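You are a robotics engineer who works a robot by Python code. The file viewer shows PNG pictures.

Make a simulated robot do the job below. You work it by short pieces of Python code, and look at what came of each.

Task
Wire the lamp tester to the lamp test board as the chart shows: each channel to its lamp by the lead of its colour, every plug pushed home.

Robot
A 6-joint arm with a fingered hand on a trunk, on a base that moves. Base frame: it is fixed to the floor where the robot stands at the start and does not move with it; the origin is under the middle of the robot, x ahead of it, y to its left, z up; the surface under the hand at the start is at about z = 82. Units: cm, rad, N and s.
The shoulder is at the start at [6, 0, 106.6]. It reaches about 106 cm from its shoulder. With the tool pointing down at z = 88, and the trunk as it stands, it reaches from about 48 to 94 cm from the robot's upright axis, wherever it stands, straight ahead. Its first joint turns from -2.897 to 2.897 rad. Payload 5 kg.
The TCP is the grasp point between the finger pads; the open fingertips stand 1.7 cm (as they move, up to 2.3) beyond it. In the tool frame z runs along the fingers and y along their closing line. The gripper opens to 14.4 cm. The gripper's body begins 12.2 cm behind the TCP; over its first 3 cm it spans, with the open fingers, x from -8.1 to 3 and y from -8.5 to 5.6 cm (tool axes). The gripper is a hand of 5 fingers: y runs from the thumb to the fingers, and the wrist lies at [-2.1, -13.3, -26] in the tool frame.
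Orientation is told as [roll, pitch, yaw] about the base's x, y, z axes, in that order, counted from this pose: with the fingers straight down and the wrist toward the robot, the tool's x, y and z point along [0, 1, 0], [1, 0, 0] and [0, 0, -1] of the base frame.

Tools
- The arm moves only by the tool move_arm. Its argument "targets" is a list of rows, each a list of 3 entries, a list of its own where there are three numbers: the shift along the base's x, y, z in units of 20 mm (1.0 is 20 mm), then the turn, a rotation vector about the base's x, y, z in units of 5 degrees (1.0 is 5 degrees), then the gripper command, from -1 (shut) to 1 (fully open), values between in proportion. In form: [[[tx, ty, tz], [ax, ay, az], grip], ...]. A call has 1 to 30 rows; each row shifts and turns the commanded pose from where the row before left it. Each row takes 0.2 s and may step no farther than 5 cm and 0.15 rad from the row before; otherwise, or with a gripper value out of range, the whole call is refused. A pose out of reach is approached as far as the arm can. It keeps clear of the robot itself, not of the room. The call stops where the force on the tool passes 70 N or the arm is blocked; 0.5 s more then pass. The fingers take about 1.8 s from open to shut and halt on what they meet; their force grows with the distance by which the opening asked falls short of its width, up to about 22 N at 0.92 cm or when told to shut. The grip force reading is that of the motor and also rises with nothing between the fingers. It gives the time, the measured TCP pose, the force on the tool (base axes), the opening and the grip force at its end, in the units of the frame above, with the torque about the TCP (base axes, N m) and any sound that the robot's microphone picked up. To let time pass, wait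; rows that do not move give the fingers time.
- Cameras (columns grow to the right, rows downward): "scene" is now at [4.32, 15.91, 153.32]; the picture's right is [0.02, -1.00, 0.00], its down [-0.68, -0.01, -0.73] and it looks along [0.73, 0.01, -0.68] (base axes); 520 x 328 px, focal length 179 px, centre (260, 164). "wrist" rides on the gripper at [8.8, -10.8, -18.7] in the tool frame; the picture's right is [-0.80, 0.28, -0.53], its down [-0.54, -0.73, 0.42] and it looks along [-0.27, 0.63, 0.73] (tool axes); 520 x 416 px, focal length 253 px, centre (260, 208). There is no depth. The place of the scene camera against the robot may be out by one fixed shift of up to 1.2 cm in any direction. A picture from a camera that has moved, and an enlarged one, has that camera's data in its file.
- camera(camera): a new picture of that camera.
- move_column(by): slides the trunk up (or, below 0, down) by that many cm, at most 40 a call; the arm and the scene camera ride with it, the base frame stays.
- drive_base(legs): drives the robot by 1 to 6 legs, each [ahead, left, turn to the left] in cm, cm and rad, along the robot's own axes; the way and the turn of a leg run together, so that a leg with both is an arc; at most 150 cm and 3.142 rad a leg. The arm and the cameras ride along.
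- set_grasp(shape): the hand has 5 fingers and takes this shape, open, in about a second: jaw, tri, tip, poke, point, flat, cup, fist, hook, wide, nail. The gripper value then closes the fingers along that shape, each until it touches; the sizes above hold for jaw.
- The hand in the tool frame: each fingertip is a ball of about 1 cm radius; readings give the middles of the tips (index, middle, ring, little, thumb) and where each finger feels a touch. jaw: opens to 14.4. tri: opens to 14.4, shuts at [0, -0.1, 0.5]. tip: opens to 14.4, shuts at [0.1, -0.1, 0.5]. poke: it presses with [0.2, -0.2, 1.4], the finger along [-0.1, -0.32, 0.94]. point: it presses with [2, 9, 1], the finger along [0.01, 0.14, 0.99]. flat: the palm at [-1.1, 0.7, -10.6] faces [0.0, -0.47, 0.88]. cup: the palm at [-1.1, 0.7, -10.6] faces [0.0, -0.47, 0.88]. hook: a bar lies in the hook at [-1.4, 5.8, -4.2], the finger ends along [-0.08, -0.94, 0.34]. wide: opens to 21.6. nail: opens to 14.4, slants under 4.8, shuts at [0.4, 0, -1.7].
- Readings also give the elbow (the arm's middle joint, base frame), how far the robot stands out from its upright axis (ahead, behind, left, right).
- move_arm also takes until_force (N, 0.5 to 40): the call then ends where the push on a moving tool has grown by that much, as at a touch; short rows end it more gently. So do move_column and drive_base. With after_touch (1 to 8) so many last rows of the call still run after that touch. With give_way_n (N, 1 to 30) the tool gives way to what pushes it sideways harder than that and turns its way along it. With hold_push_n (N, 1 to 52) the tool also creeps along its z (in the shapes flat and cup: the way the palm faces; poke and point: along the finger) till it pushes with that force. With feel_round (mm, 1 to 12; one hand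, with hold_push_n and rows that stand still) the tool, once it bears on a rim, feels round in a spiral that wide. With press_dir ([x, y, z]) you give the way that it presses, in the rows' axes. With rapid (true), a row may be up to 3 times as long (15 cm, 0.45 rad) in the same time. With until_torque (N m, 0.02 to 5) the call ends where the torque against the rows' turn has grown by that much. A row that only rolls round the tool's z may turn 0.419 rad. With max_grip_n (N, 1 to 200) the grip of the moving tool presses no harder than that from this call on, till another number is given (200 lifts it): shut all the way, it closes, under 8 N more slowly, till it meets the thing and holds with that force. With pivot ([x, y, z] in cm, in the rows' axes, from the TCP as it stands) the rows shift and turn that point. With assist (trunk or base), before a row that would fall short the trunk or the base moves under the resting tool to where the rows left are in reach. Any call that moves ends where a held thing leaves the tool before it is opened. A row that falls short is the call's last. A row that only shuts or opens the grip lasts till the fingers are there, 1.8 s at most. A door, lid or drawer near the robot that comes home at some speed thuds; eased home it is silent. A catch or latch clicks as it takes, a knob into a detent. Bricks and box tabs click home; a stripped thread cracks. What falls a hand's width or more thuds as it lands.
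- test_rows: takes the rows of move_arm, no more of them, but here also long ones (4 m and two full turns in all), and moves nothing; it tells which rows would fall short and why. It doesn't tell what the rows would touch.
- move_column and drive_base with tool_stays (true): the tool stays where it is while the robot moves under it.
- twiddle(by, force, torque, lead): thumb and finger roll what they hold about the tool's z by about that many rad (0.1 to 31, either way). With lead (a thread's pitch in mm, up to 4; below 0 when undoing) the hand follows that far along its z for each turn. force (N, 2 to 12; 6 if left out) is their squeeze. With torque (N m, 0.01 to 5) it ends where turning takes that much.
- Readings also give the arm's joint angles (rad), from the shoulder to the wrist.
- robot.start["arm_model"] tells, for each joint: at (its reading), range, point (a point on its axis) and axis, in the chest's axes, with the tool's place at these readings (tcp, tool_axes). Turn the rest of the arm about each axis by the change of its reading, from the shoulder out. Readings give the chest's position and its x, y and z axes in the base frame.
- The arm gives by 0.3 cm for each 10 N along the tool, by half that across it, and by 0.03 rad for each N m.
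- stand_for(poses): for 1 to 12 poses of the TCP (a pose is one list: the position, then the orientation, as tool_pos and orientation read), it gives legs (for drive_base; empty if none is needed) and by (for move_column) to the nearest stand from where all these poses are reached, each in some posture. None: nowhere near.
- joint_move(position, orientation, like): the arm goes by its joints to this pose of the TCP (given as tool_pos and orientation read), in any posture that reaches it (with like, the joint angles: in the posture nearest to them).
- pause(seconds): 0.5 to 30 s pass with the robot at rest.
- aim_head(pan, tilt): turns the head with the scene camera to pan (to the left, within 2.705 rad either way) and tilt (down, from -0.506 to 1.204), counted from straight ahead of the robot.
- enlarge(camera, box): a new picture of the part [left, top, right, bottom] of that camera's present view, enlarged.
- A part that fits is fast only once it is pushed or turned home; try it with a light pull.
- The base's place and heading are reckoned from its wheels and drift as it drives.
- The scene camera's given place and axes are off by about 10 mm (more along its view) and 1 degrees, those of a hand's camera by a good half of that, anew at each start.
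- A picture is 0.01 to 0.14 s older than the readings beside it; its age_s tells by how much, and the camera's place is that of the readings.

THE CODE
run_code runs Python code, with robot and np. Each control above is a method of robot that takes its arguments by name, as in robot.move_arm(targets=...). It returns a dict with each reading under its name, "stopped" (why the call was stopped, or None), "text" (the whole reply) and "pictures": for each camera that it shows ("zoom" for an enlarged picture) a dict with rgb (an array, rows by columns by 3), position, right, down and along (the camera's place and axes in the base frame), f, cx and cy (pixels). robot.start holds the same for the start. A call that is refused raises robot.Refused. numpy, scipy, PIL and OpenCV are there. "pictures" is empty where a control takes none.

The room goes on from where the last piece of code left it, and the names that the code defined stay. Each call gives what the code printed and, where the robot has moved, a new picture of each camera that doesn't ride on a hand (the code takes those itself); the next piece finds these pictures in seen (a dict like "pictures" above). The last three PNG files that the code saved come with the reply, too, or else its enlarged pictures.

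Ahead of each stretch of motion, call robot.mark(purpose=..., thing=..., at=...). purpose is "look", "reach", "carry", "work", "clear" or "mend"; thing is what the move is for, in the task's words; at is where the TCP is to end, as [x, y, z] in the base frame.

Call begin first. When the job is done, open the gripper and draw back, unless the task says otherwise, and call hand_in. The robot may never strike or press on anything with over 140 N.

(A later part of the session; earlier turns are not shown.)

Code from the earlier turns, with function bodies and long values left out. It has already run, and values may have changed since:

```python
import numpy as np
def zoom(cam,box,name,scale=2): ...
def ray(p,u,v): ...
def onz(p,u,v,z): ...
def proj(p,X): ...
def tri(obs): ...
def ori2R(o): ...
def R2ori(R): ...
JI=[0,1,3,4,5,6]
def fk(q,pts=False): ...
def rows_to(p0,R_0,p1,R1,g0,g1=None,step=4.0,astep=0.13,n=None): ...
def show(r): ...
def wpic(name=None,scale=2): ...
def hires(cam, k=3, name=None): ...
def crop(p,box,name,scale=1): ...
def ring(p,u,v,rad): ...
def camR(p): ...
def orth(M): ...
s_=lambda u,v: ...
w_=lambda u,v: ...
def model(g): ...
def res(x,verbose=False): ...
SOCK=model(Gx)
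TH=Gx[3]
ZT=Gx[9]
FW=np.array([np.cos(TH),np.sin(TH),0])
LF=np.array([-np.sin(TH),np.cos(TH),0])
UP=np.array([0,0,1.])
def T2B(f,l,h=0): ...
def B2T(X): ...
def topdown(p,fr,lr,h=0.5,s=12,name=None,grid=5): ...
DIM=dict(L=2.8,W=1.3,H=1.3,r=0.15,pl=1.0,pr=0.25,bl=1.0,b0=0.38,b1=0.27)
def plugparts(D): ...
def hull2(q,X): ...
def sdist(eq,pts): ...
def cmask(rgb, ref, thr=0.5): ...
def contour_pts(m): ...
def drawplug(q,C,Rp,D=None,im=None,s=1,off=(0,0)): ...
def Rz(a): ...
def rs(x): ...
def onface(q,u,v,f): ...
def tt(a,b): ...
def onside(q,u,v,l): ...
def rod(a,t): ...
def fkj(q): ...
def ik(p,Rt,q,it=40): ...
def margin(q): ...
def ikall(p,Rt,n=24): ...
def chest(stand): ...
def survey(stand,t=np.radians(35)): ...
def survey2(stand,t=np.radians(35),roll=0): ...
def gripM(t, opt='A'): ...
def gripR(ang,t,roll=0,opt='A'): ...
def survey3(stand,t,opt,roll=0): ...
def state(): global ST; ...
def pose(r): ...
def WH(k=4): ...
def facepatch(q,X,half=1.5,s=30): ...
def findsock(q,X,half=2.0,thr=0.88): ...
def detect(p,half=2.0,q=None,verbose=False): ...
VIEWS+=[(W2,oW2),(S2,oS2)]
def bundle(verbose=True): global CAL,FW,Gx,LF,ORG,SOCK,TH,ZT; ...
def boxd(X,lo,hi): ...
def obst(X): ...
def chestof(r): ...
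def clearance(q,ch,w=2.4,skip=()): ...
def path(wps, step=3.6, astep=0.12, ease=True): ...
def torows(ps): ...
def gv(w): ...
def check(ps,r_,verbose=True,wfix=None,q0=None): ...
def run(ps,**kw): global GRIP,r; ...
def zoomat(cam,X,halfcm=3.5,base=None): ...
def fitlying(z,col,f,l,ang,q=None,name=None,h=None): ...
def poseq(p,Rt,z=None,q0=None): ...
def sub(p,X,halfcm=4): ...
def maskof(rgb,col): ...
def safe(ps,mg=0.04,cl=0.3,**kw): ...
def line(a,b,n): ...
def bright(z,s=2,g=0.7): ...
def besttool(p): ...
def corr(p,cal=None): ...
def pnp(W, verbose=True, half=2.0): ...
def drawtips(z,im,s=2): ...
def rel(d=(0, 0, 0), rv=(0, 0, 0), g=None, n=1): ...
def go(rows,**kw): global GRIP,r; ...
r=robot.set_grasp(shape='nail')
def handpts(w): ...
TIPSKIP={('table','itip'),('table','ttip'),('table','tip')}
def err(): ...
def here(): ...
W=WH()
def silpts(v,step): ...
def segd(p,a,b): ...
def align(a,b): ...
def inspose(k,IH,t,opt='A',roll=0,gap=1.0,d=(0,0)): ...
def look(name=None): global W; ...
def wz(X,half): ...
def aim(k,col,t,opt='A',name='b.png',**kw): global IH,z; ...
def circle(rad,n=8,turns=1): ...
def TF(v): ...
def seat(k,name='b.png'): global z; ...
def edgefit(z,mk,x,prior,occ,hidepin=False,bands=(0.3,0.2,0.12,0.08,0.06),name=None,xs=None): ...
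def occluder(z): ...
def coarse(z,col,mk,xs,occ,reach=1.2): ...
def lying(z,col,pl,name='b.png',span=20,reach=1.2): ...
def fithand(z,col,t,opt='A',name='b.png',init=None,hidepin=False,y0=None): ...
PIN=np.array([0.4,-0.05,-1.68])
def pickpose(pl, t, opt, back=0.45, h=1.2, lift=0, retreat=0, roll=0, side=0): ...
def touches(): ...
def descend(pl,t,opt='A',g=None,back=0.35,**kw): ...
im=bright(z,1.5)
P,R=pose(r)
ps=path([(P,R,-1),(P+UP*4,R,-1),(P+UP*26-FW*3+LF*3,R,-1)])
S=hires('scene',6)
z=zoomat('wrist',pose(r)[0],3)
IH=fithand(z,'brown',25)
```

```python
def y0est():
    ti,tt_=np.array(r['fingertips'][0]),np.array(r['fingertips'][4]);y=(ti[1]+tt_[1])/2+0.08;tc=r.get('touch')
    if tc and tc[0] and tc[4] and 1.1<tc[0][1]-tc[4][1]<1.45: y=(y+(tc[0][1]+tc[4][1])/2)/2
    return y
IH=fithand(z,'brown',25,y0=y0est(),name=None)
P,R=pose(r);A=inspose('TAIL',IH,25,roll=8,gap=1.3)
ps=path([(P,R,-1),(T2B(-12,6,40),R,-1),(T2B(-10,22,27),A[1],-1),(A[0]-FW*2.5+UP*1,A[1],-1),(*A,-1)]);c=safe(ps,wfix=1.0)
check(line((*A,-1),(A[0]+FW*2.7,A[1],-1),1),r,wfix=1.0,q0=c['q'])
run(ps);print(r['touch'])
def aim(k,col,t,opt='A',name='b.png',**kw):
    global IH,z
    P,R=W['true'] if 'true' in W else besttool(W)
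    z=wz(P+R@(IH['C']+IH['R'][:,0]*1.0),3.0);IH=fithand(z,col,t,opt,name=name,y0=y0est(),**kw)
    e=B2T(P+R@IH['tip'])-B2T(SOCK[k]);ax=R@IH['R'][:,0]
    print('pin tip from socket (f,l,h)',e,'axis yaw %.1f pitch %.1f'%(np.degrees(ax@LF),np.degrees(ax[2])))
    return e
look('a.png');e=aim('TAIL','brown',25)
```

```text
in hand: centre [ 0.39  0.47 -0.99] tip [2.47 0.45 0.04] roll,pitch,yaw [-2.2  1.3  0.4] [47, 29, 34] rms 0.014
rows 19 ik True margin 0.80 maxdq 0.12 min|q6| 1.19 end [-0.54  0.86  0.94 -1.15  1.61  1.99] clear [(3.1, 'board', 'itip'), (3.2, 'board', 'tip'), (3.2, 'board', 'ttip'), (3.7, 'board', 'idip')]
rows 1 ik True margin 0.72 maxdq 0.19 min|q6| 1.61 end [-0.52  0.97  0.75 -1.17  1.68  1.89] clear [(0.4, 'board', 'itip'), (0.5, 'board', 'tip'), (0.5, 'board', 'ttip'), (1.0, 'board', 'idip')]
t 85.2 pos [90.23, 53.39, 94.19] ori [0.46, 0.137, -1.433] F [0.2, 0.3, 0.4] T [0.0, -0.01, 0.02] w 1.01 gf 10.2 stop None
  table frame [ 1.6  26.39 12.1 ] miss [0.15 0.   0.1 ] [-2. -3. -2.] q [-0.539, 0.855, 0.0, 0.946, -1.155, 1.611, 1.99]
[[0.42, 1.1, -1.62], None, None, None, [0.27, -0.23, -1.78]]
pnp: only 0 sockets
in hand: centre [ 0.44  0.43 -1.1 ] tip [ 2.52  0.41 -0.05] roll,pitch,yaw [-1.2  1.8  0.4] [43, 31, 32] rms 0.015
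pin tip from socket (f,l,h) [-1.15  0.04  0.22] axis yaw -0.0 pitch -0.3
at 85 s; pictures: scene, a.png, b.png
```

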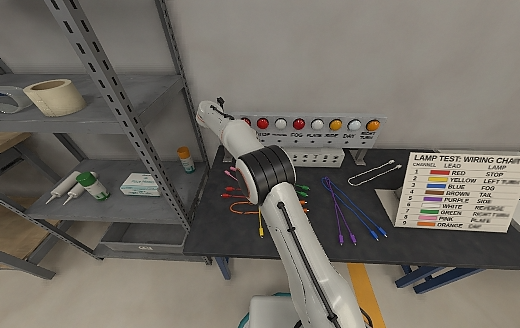

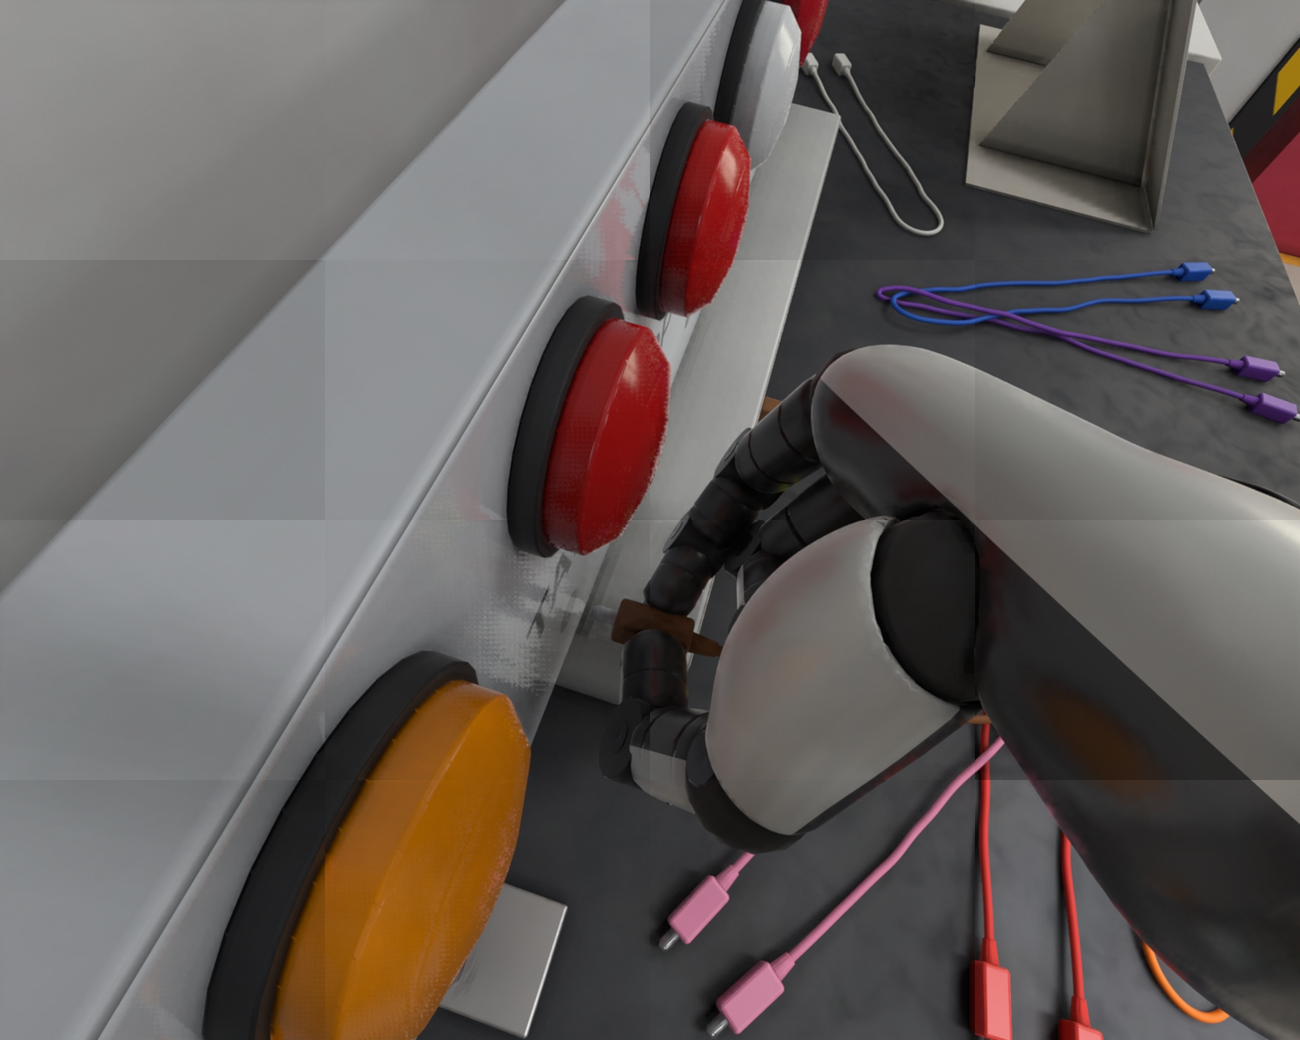

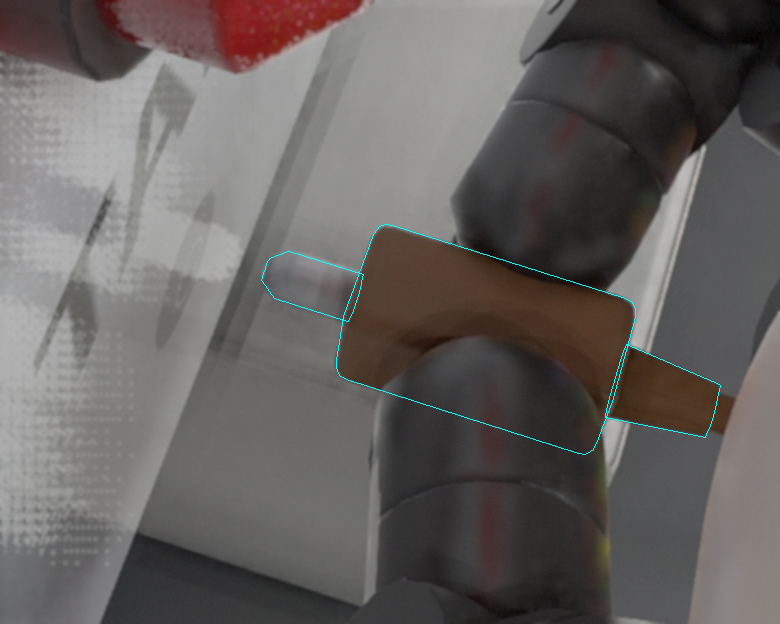

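```python
robot.mark(purpose='work',thing='plug of the brown lead into the TAIL socket',at=inspose('TAIL',IH,25,gap=-0.9)[0].tolist())
go(rel((0.35,0,-0.3))+rel((1.6,0,0),n=11),until_force=4,max_grip_n=22)
def tipnow(k):
    P,R=pose(r);return B2T(P+R@IH['tip'])-B2T(SOCK[k])
print('tip',tipnow('TAIL'))
def seat(k,name='b.png'):
    global z
    z=zoomat('wrist',SOCK[k]-FW*1.5,3.0);im=bright(z,1.5);drawplug(corr(z),SOCK[k]-FW*DIM['L']/2,Rz(TH),im=im,s=1.5);im.save(name)
seat('TAIL')
```

```text
t 87.7 pos [91.44, 53.66, 93.82] ori [0.463, 0.136, -1.429] F [0.5, 0.7, 1.1] T [0.0, -0.03, 0.0] w 0.97 gf 20.7 stop stopped in row 10: the force on the tool changed by as much as was asked; the commanded pose now lies on the row's line, as far along as the tool got
  pinch [ 2.45 26.3  13.41] tips [0.39, 1.77, -1.6] [0.32, -1.1, -1.9] touch [[0.11, 0.96, -1.26], None, None, None, [-0.02, -0.33, -1.3]] []
tip [ 0.08  0.1  -0.15]
at 88 s; pictures: scene, b.png
```

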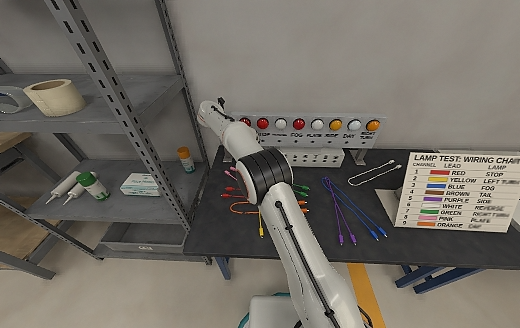

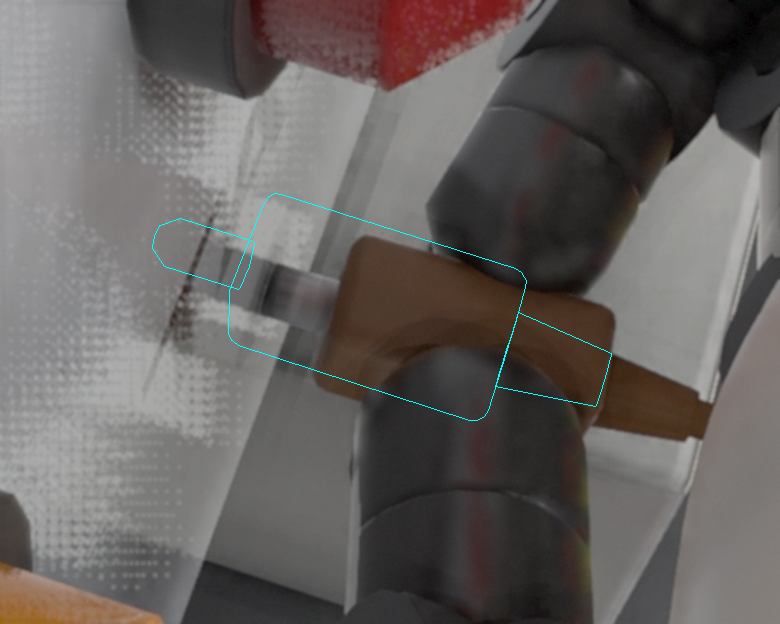

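```python
go(rel(n=4),hold_push_n=18,feel_round=2,press_dir=FW.tolist());print([l for l in r['text'].split('\n') if 'went' in l])
print('tip',tipnow('TAIL'),TF(r['contact_force']));seat('TAIL')
```

```text
t 103.0 pos [91.79, 53.68, 93.72] ori [0.584, 0.157, -1.48] F [-3.5, 0.0, 1.0] T [-0.05, -0.02, 0.08] w 1.04 gf 21.7 stop stopped in row 4: it sank and bears again, or is held from two sides; the commanded pose is now the measured one
  pinch [ 2.58 26.28 13.24] tips [0.39, 1.77, -1.6] [0.35, -1.06, -1.87] touch [[0.16, 1.01, -1.28], None, None, None, [0.12, -0.28, -1.38]] ['mean force: [-6.53, -0.32, 0.33]']
['the tool went since the first touch: [0.41, 0.22, 0.08]']
tip [ 0.24 -0.1  -0.  ] [-3.46  0.51  1.  ]
at 103 s; pictures: scene, b.png
```

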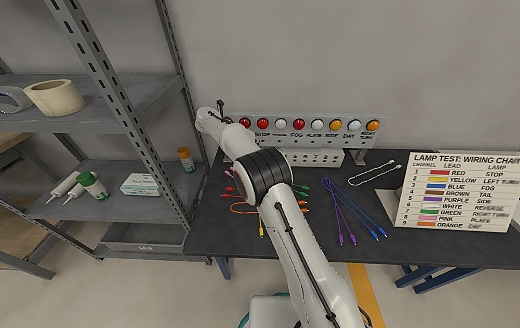

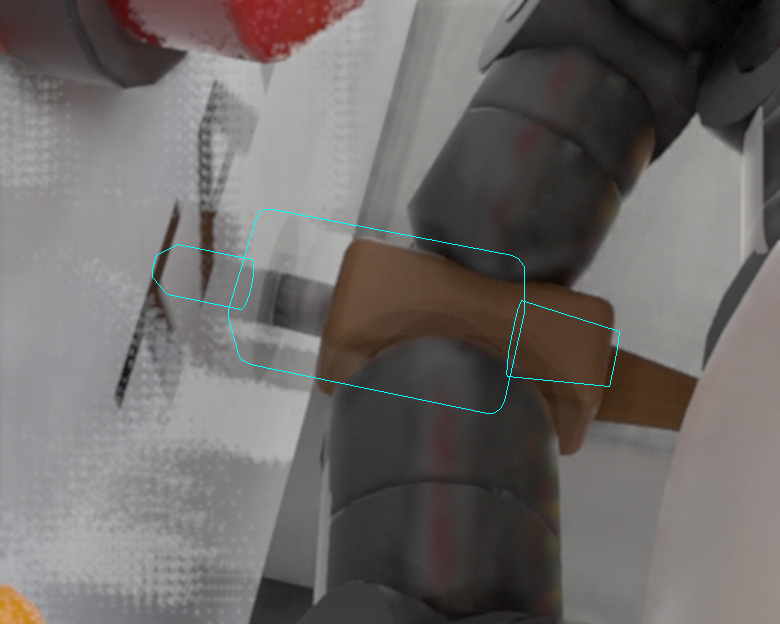

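```python
P,R=pose(r);Rg=inspose('TAIL',IH,25,roll=8)[1];m=IH['tip']-IH['R'][:,0]*0.2
ps=line((P,R,-1),(P+R@m-Rg@m,Rg,-1),3);go(torows(ps),hold_push_n=5,press_dir=FW.tolist())
print('tip',tipnow('TAIL'),TF(r['contact_force']));seat('TAIL','a.png')
go(rel(n=2)+circle(0.12,8,1)+rel(n=2),hold_push_n=18,press_dir=FW.tolist())
print('tip',tipnow('TAIL'),TF(r['mean force']));seat('TAIL')
```

```text
t 104.1 pos [91.63, 53.76, 93.92] ori [0.462, 0.137, -1.434] F [-4.2, 3.3, 1.1] T [-0.08, -0.03, 0.04] w 0.98 gf 21.9 stop None
  pinch [ 2.65 26.37 13.51] tips [0.36, 1.76, -1.58] [0.55, -1.19, -1.82] touch [[0.19, 0.99, -1.45], None, None, None, [0.28, -0.36, -1.35]] []
tip [ 0.28  0.16 -0.05] [-3.67  3.88  1.1 ]
t 107.0 pos [92.48, 53.88, 93.85] ori [0.464, 0.137, -1.441] F [-14.6, 0.2, 0.3] T [0.01, -0.2, -0.13] w 1.06 gf 21.4 stop None
  pinch [ 3.5  26.37 13.44] tips [0.43, 1.76, -1.81] [0.41, -1.12, -1.84] touch [[0.21, 0.97, -1.3], None, None, None, [0.23, -0.39, -1.44]] ['mean force: [-17.19, -0.71, 0.26]', 'heard: snap']
tip [ 1.13  0.14 -0.12] [-17.11   1.8    0.26]
at 107 s; pictures: scene, a.png, b.png
```

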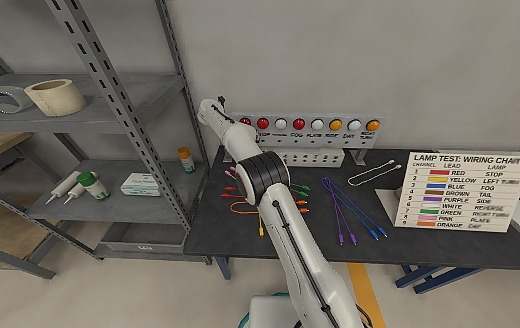

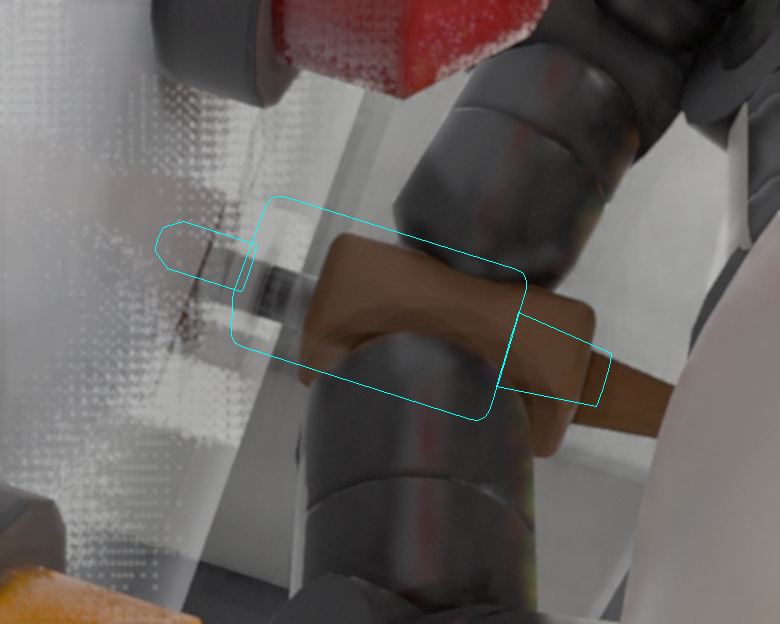

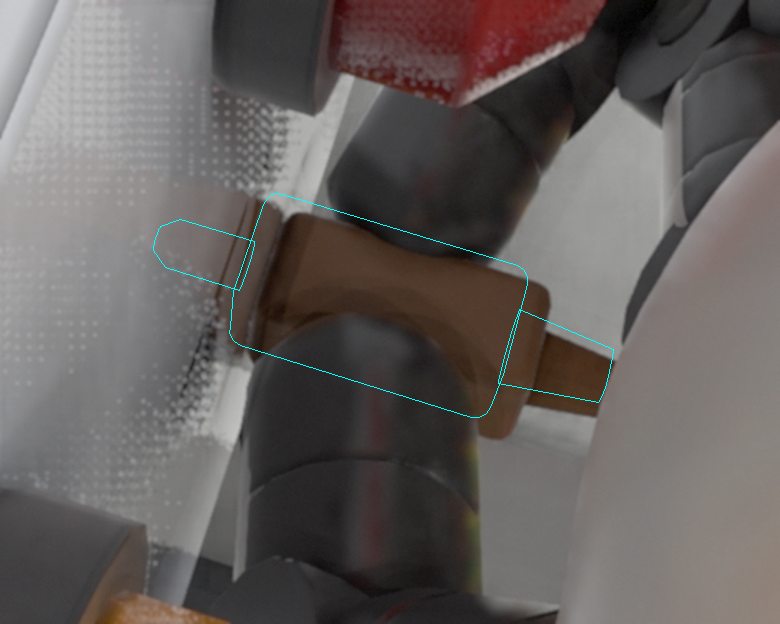

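```python
def pullcheck(k):
    p0=pose(r)[0];go(rel(n=6),hold_push_n=3,press_dir=(-FW).tolist())
    print('  pull',TF(r['contact_force']),'moved',TF(pose(r)[0]-p0))
pullcheck('TAIL');seat('TAIL','a.png')
def leave(g=None,up=2.2,back=0.8):
    P,R=pose(r);g=gv(2.0) if g is None else g
    return [(P,R,-1),(P,R,g),(P,R,g)],[(P,R,g),(P+UP*up-FW*(back+0.7),R,g)]
wl=(-11.0,-26.4,20)
pre,wp=leave();g=gv(2.0);H1=pickpose(wl,10,'A',back=0,lift=5,retreat=2)
ps=pre+path(wp+[(T2B(-9,18,18),wp[0][1],g),(T2B(-13,-15,13),H1[1],g),(*H1,g)])[1:]
c=safe(ps,cl=0.1,wfix=2)
robot.mark(purpose='reach',thing='loop of the white lead',at=pickpose(wl,10,'A',back=0)[0].tolist())
run(ps);look('b.png');W['stand']=1;VIEWS.append((dict(W),detect(W)));VIEWS[-1][0].pop('true',None)
S=hires('scene',6);topdown(S,(-48,12),(-45,45),name='c.png')
```

```text
t 108.4 pos [92.2, 53.67, 93.91] ori [0.461, 0.135, -1.433] F [3.5, 2.6, 0.7] T [-0.08, 0.09, 0.04] w 0.99 gf 22.4 stop None
  pinch [ 3.2  26.21 13.5 ] tips [0.53, 1.69, -1.64] [0.41, -1.12, -1.84] touch [[0.41, 0.96, -1.45], None, None, None, [0.34, -0.32, -1.44]] ['mean force: [1.11, 3.72, -0.34]']
  pull [3.84 2.06 0.7 ] moved [-0.31 -0.17  0.06]
rows 22 ik True margin 0.65 maxdq 0.17 min|q6| 0.57 end [ 0.35  0.38  1.89 -1.06  0.57  1.54] clear [(1.0, 'board', 'itip'), (1.0, 'board', 'ttip'), (1.1, 'board', 'tip'), (1.6, 'board', 'idip')]
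t 115.5 pos [83.4, -1.67, 86.65] ori [0.179, 0.006, -1.075] F [-0.6, -0.1, -0.3] T [-0.03, -0.01, 0.01] w 2.08 gf 0.0 stop None
  table frame [-13.18 -27.09   4.56] miss [-0.23  0.04  0.09] [ 7. -1.  0.] q [0.349, 0.37, 0.0, 1.894, -1.045, 0.572, 1.525]
pnp 3 sockets; shift [0.02 0.03 0.02] rot [ 0.2  0.6 -1.2] rms 0.58 sd [0.02 0.02 0.03]
at 116 s; pictures: scene, a.png, b.png, c.png
```

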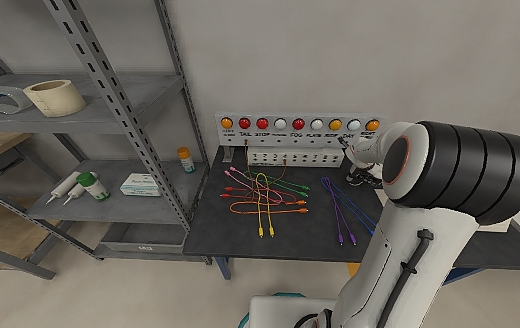

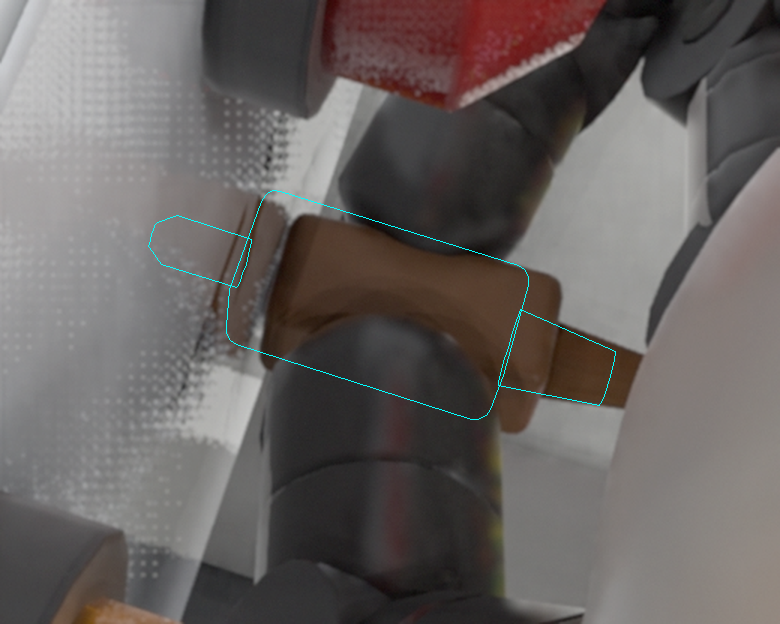

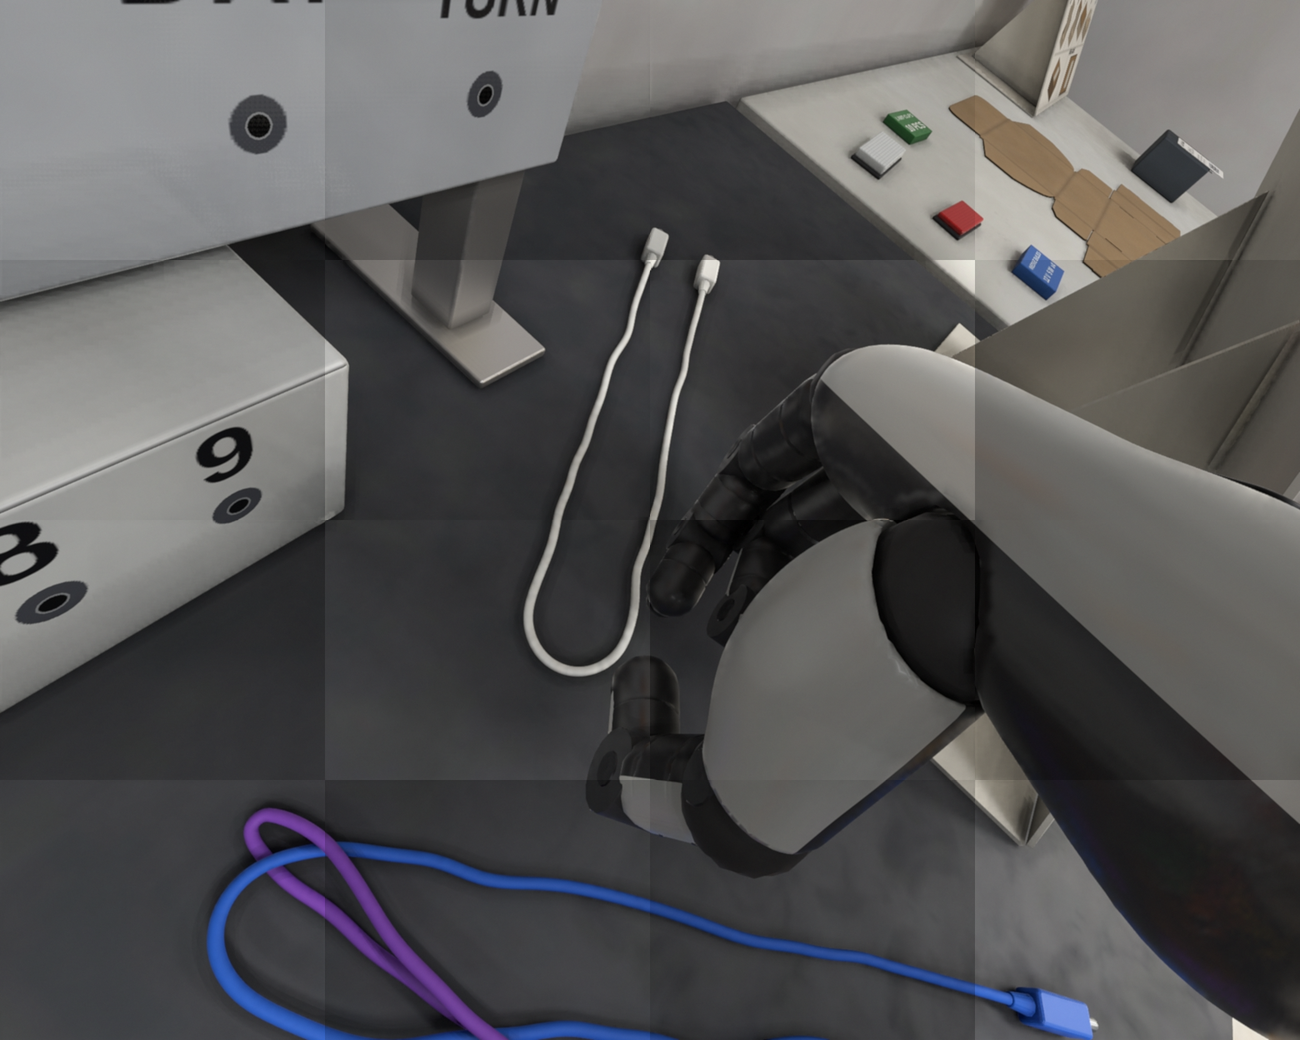

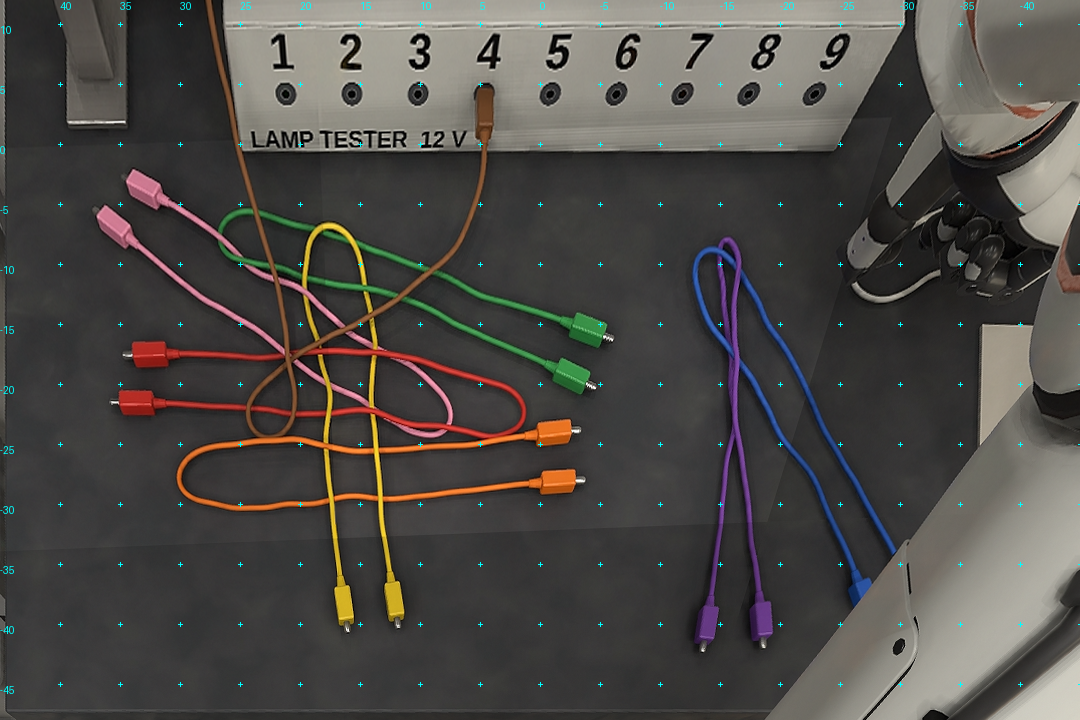

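```python
q=corr(W)
for uv in ((577,671),(529,615),(636,590),(655,245),(707,272)): print(B2T(onz(q,uv[0]*1.6,uv[1]*1.6,ZT+0.2)))
X=B2T(onz(q,577*1.6,671*1.6,ZT+0.2));wl=(X[0],X[1],22)
descend(wl,10,g=gv(1.8),back=0,h=1.0)
go(rel(g=-1,n=3),max_grip_n=8);print(touches())
z=zoomat('wrist',pose(r)[0],4);im=bright(z,1.5);im.save('a.png')
```

```text
[-11.66 -26.87   0.2 ]
[ -8.53 -27.17   0.2 ]
[-11.06 -31.89   0.2 ]
[  5.41 -54.92   0.2 ]
[  1.58 -56.79   0.2 ]
rows 10 ik True margin 0.67 maxdq 0.07 min|q6| 0.49 end [ 0.34  0.49  1.88 -1.22  0.49  1.74] clear [(1.1, 'table', 'idip'), (1.9, 'table', 'mdip'), (2.3, 'table', 'mpip'), (2.3, 'table', 'rdip')]
t 119.0 pos [84.78, -1.53, 81.31] ori [0.172, -0.002, -1.042] F [-0.3, -0.6, 2.4] T [0.05, 0.01, -0.01] w 1.89 gf 0.0 stop stopped in row 9: the force on the tool changed by as much as was asked; the commanded pose now lies on the row's line, as far along as the tool got
  table frame [-11.79 -27.15  -0.78] miss [-0.03 -0.21  0.5 ] [-3.  1. -1.] q [0.346, 0.485, 0.0, 1.878, -1.204, 0.494, 1.716]
  pinch [-11.71 -27.06   0.95] touches [(4, array([-12.53, -26.13,  -0.18]))] [0.42, 1.97, -1.62] [0.31, -1.94, -1.79]
t 120.3 pos [84.79, -1.52, 81.35] ori [0.172, -0.003, -1.042] F [-1.0, -0.1, 3.8] T [0.0, -0.02, 0.03] w 0.0 gf 0.2 stop None
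  pinch [-11.7  -27.05   0.99] tips [0.49, 0.8, -1.45] [0.31, -0.99, -1.67] touch [[0.27, 0.45, -0.64], None, None, None, [-0.14, -0.23, -0.73]] ['mean force: [-0.24, 0.29, 1.73]']
[(0, array([-11.47, -27.5 ,  -0.06])), (4, array([-12.11, -27.03,  -0.04]))]
at 120 s; pictures: scene, a.png
```

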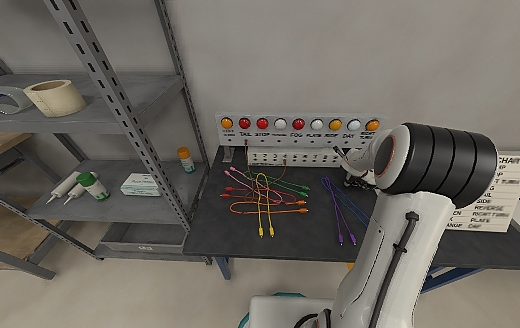

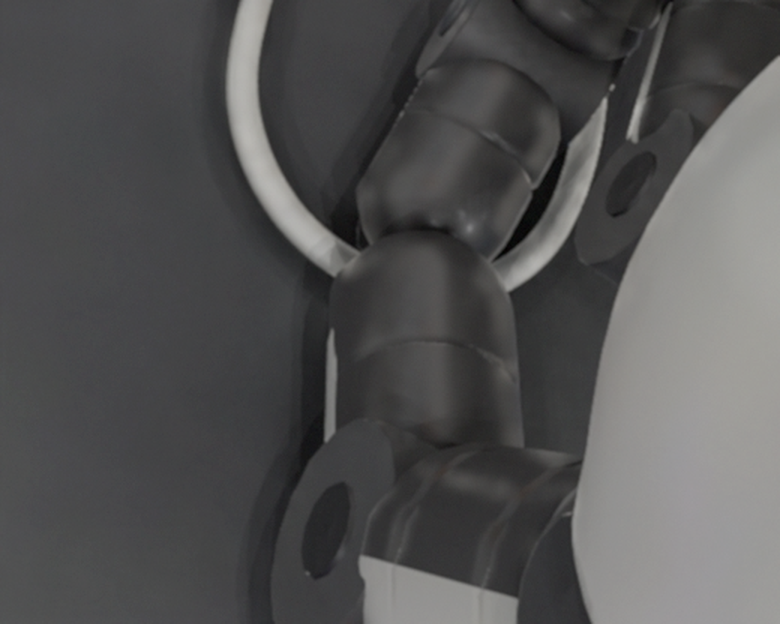

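```python
robot.mark(purpose='work',thing='white lead, drawn out from behind the chart',at=T2B(-40,-10,3).tolist())
go(rel(g=-1,n=3),max_grip_n=15);print(touches())
go(rel((-0.5,1.0,2.4),n=3));print(touches())
z=zoomat('wrist',pose(r)[0],6);im=bright(z,1.5);im.save('a.png')
z=zoomat('scene',pose(r)[0],6);im=bright(z,2);im.save('b.png')
```

```text
t 121.6 pos [84.73, -1.53, 81.35] ori [0.172, -0.003, -1.044] F [-0.4, -1.3, 3.2] T [0.01, 0.0, -0.01] w 0.0 gf 15.1 stop None
  pinch [-11.76 -27.05   0.99] tips [1.04, 0.56, -1.44] [0.58, -0.98, -1.7] touch [[0.29, 0.02, -0.55], None, None, None, None] ['mean force: [-0.27, -0.16, 2.69]']
[(0, array([-11.66, -27.09,  -0.15]))]
t 122.7 pos [84.17, -0.54, 83.87] ori [0.172, -0.003, -1.042] F [1.0, -0.8, -0.5] T [0.01, 0.01, -0.01] w 0.0 gf 6.7 stop None
  pinch [-12.17 -25.99   3.51] tips [0.51, 0.66, -1.5] [0.29, -0.96, -1.72] touch None []
[]
at 123 s; pictures: scene, a.png, b.png
```

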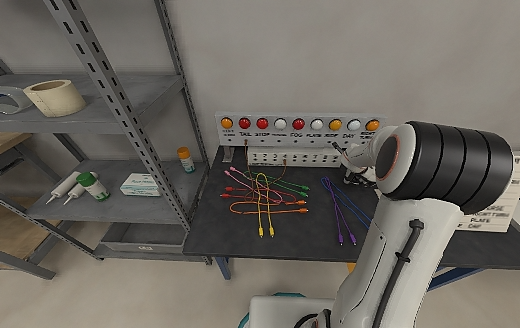

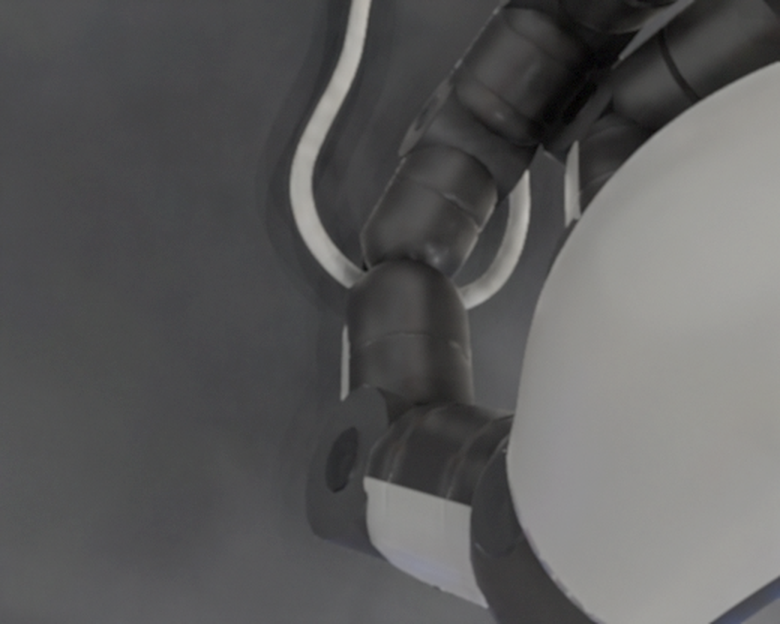

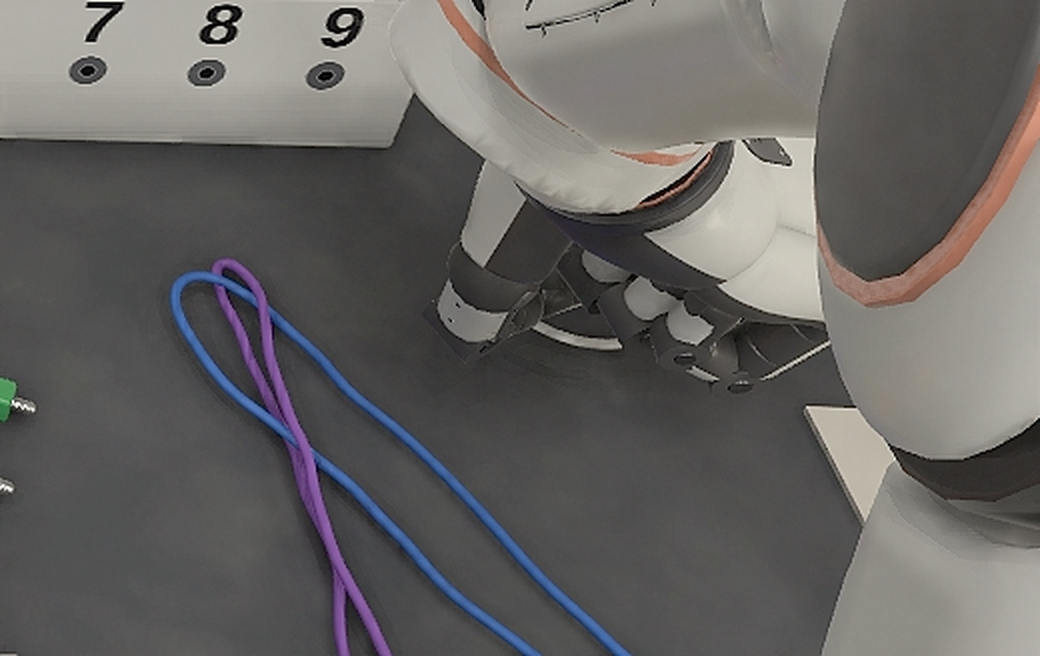

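```python
def hold(f,l,h,ang,t=10):
    Rg=gripR(np.radians(ang),np.radians(t));return (T2B(f,l,h)-Rg@PIN,Rg,-1)
P,R=pose(r)
ps=path([(P,R,-1),hold(-19.5,-12,4.5,28),hold(-27,-6.5,4.5,38),hold(-35,-5,4.5,48)],step=2.2);safe(ps,wfix=0)
run(ps)
look('a.png');S=hires('scene',6);topdown(S,(-48,12),(-55,35),name='c.png')
```

```text
rows 17 ik True margin -0.19 maxdq 0.08 min|q6| 0.35 end [ 0.05 -0.33  2.75 -1.3   0.35  1.78] clear [(4.2, 'table', 'idip'), (5.0, 'table', 'mdip'), (5.4, 'table', 'mpip'), (5.4, 'table', 'rdip')]
Traceback (most recent call last):
  File "code57", line 5, in <module>
    ps=path([(P,R,-1),hold(-19.5,-12,4.5,28),hold(-27,-6.5,4.5,38),hold(-35,-5,4.5,48)],step=2.2);safe(ps,wfix=0)
                                                                                                  ~~~~^^^^^^^^^^^
  File "code25", line 8, in safe
    c=check(ps,r,**kw);assert c['ok'] and c['margin']>mg and c['clear']>cl and c['dq']<0.8,'path not safe';return c
                              ^^^^^^^^^^^^^^^^^^^^^^^^^^^^^^^^^^^^^^^^^^^^^^^^^^^^^^^^^^^^
AssertionError: path not safe
at 123 s; pictures: none, as the robot has not moved
```

```python
ps=path([(P,R,-1),hold(-19.5,-12,4.5,22,5),hold(-27,-6.5,4.5,22,0),hold(-35,-5,4.5,22,-8)],step=2.2);safe(ps,wfix=0)
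run(ps)
look('a.png');S=hires('scene',6);topdown(S,(-48,12),(-55,35),name='c.png')
```

```text
rows 17 ik True margin 0.13 maxdq 0.05 min|q6| 0.53 end [-0.23 -0.02  2.44 -1.15  1.12  1.66] clear [(4.2, 'table', 'idip'), (5.0, 'table', 'mdip'), (5.4, 'table', 'mpip'), (5.4, 'table', 'rdip')]
t 127.2 pos [58.14, 16.7, 84.95] ori [-0.137, 0.004, -1.037] F [-0.2, 0.0, 0.0] T [0.0, -0.04, -0.02] w 0.0 gf 7.0 stop None
  table frame [-35.49  -5.23   2.86] miss [ 0.07  0.06 -0.03] [ 5. -0.  4.] q [-0.225, -0.021, 0.0, 2.435, -1.147, 1.114, 1.658]
pnp: only 0 sockets
at 127 s; pictures: scene, a.png, c.png
```

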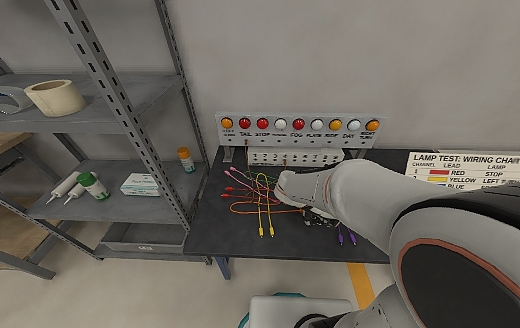

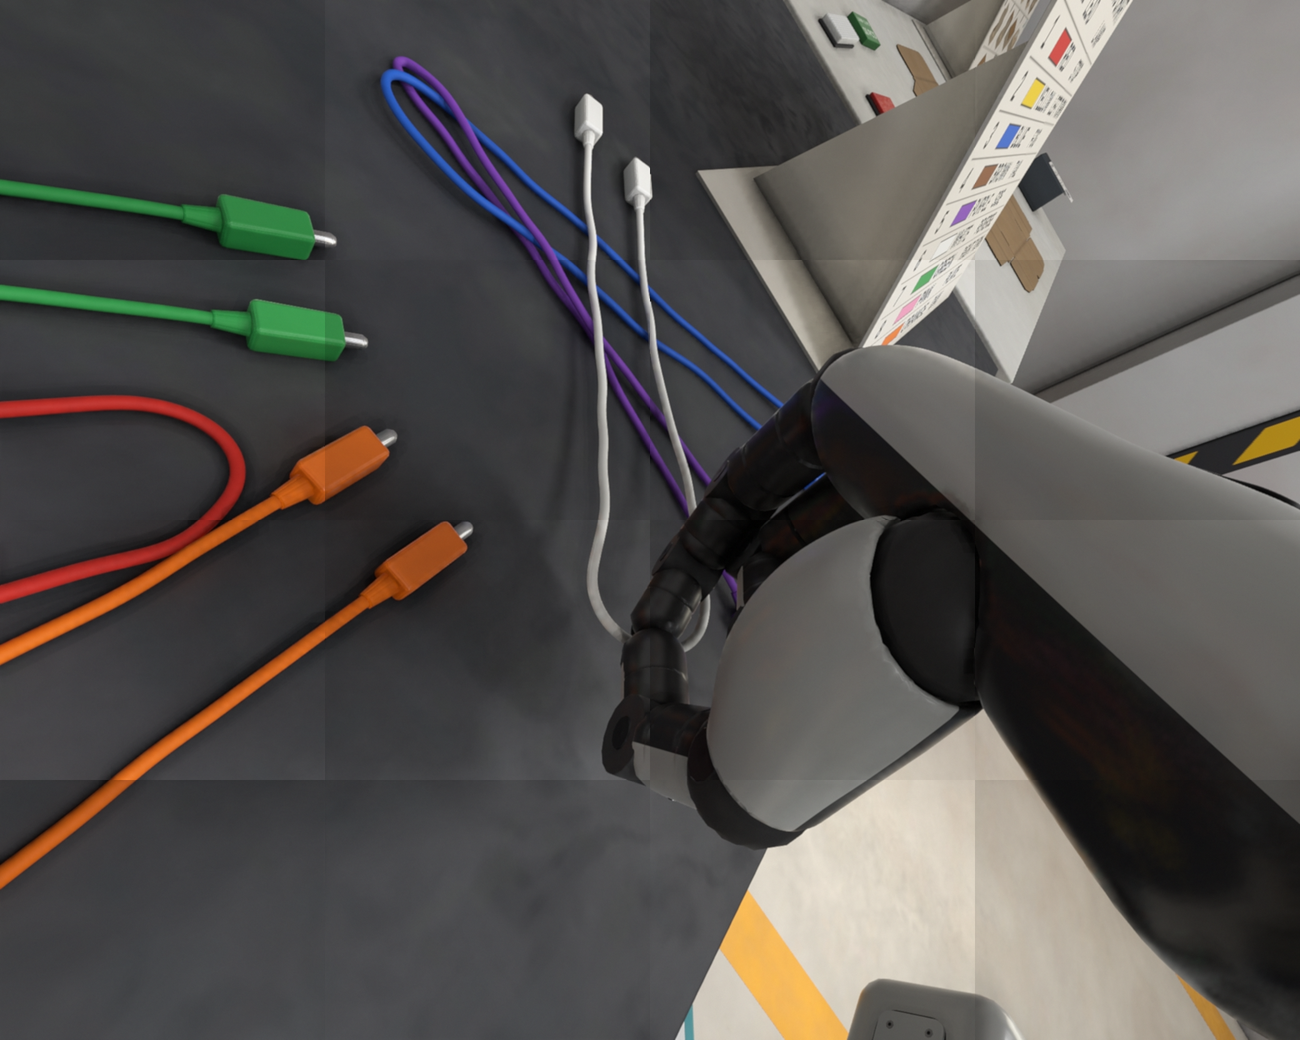

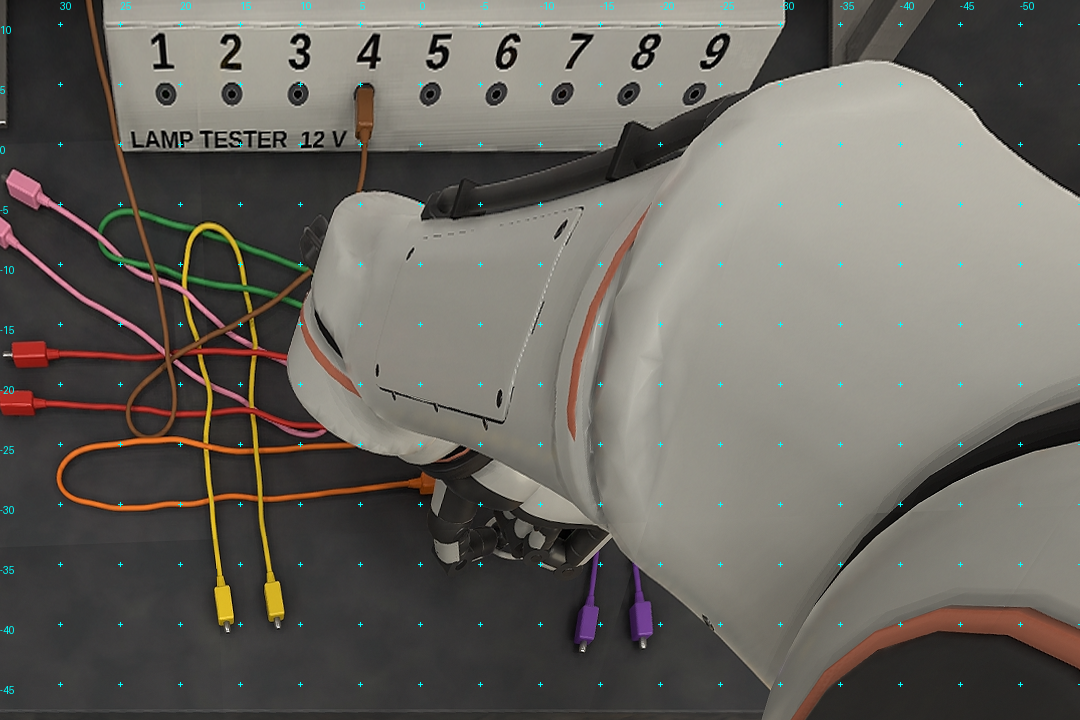

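```python
q=corr(W)
def guess(q,c,b):
    C=B2T(onz(q,*c,ZT+0.62));B=B2T(onz(q,*b,ZT+0.62));return (C[0],C[1],np.degrees(np.arctan2(C[1]-B[1],C[0]-B[0])))
w1=guess(q,(588*1.6,116*1.6),(588*1.6,146*1.6));w2=guess(q,(637*1.6,180*1.6),(638*1.6,210*1.6))
w1=lying(wz(T2B(*w1[:2],.6),3.5),'white',w1,'a.png');w2=lying(wz(T2B(*w2[:2],.6),3.5),'white',w2,'b.png')
def posecheck(p,Rt,w=2,n=14):
    o,Rc=chestof(r)
    for s in sorted(ikall(Rc.T@(p-o),Rc.T@Rt,n),key=lambda s:-s[5]): print('   ',s[JI].round(2),'margin %.2f'%margin(s),clearance(s,(o,Rc),w,TIPSKIP|{('table','idip'),('table','mdip'),('table','rdip'),('table','rpip'),('table','ldip'),('table','lpip'),('table','mpip')})[:3])
for nm,pl in (('w1',w1),('w2',w2),('green2',(-15.5,-4,-111)),('green1',(-19.3,-2.7,-116)),('orange2',(-24,-1.2,-83.6)),('orange1',(-28.2,-1.5,-83.5))):
    print(nm,pl);posecheck(*pickpose(pl,25,'A'))
topdown(W,(-40,0),(-42,5),s=20,name='c.png')
```

```text
white lies at [-11.18 -26.82] angle -43.3 [106, 6, 1] rms 0.007
white lies at [-15.54 -27.78] angle -42.0 [104, 12, 6] rms 0.014
w1 (np.float64(-11.175256942665722), np.float64(-26.8229743945778), np.float64(-43.34194603473473))
    [ 0.14  0.73  1.53 -1.23  1.37  2.43] margin 0.58 [(3.8, 'table', 'tmcp'), (4.1, 'table', 'ipip'), (4.3, 'lamp', 'cam')]
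    [ 0.14  0.73  1.53  2.68 -1.37  0.06] margin 0.18 [(3.8, 'table', 'tmcp'), (4.1, 'table', 'ipip'), (4.3, 'lamp', 'cam')]
w2 (np.float64(-15.540498380095267), np.float64(-27.78320932440806), np.float64(-42.009564540784226))
    [ 0.17  0.63  1.72 -1.25  1.27  2.5 ] margin 0.50 [(3.8, 'table', 'tmcp'), (4.1, 'table', 'ipip'), (5.0, 'table', 'pe')]
    [ 0.17  0.63  1.72  2.59 -1.27  0.07] margin 0.27 [(3.8, 'table', 'tmcp'), (4.1, 'table', 'ipip'), (5.0, 'table', 'pe')]
green2 (-15.5, -4, -111)
    [-0.04  1.13  0.81 -1.11  2.57  2.67] margin 0.29 [(-5.5, 'lamp', 'wrist'), (-4.1, 'board', 'wrist'), (-1.5, 'lamp', 'fore')]
    [-0.04  1.13  0.81 -2.17 -2.57  1.61] margin 0.29 [(-5.5, 'lamp', 'wrist'), (-4.1, 'board', 'wrist'), (-1.5, 'lamp', 'fore')]
green1 (-19.3, -2.7, -116)
    [-0.04  1.    1.05 -0.89  2.36  2.91] margin 0.09 [(-3.0, 'lamp', 'wrist'), (-0.9, 'board', 'wrist'), (1.3, 'lamp', 'fore')]
    [-0.04  1.    1.05 -2.27 -2.36  1.53] margin 0.51 [(-3.0, 'lamp', 'wrist'), (-0.9, 'board', 'wrist'), (1.3, 'lamp', 'fore')]
orange2 (-24, -1.2, -83.6)
    [-0.21  0.74  1.52 -0.91  1.96  2.86] margin 0.14 [(3.8, 'table', 'tmcp'), (4.1, 'table', 'ipip'), (5.0, 'table', 'pe')]
    [-0.21  0.74  1.52 -2.77 -1.96  0.99] margin 0.09 [(3.8, 'table', 'tmcp'), (4.1, 'table', 'ipip'), (5.0, 'table', 'pe')]
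orange1 (-28.2, -1.5, -83.5)
    [-0.23  0.64  1.69 -0.86  1.86  2.93] margin 0.07 [(3.8, 'table', 'tmcp'), (4.1, 'table', 'ipip'), (5.0, 'table', 'pe')]
    [-0.23  0.64  1.69 -2.82 -1.86  0.97] margin 0.05 [(3.8, 'table', 'tmcp'), (4.1, 'table', 'ipip'), (5.0, 'table', 'pe')]
at 127 s; pictures: a.png, b.png, c.png
```

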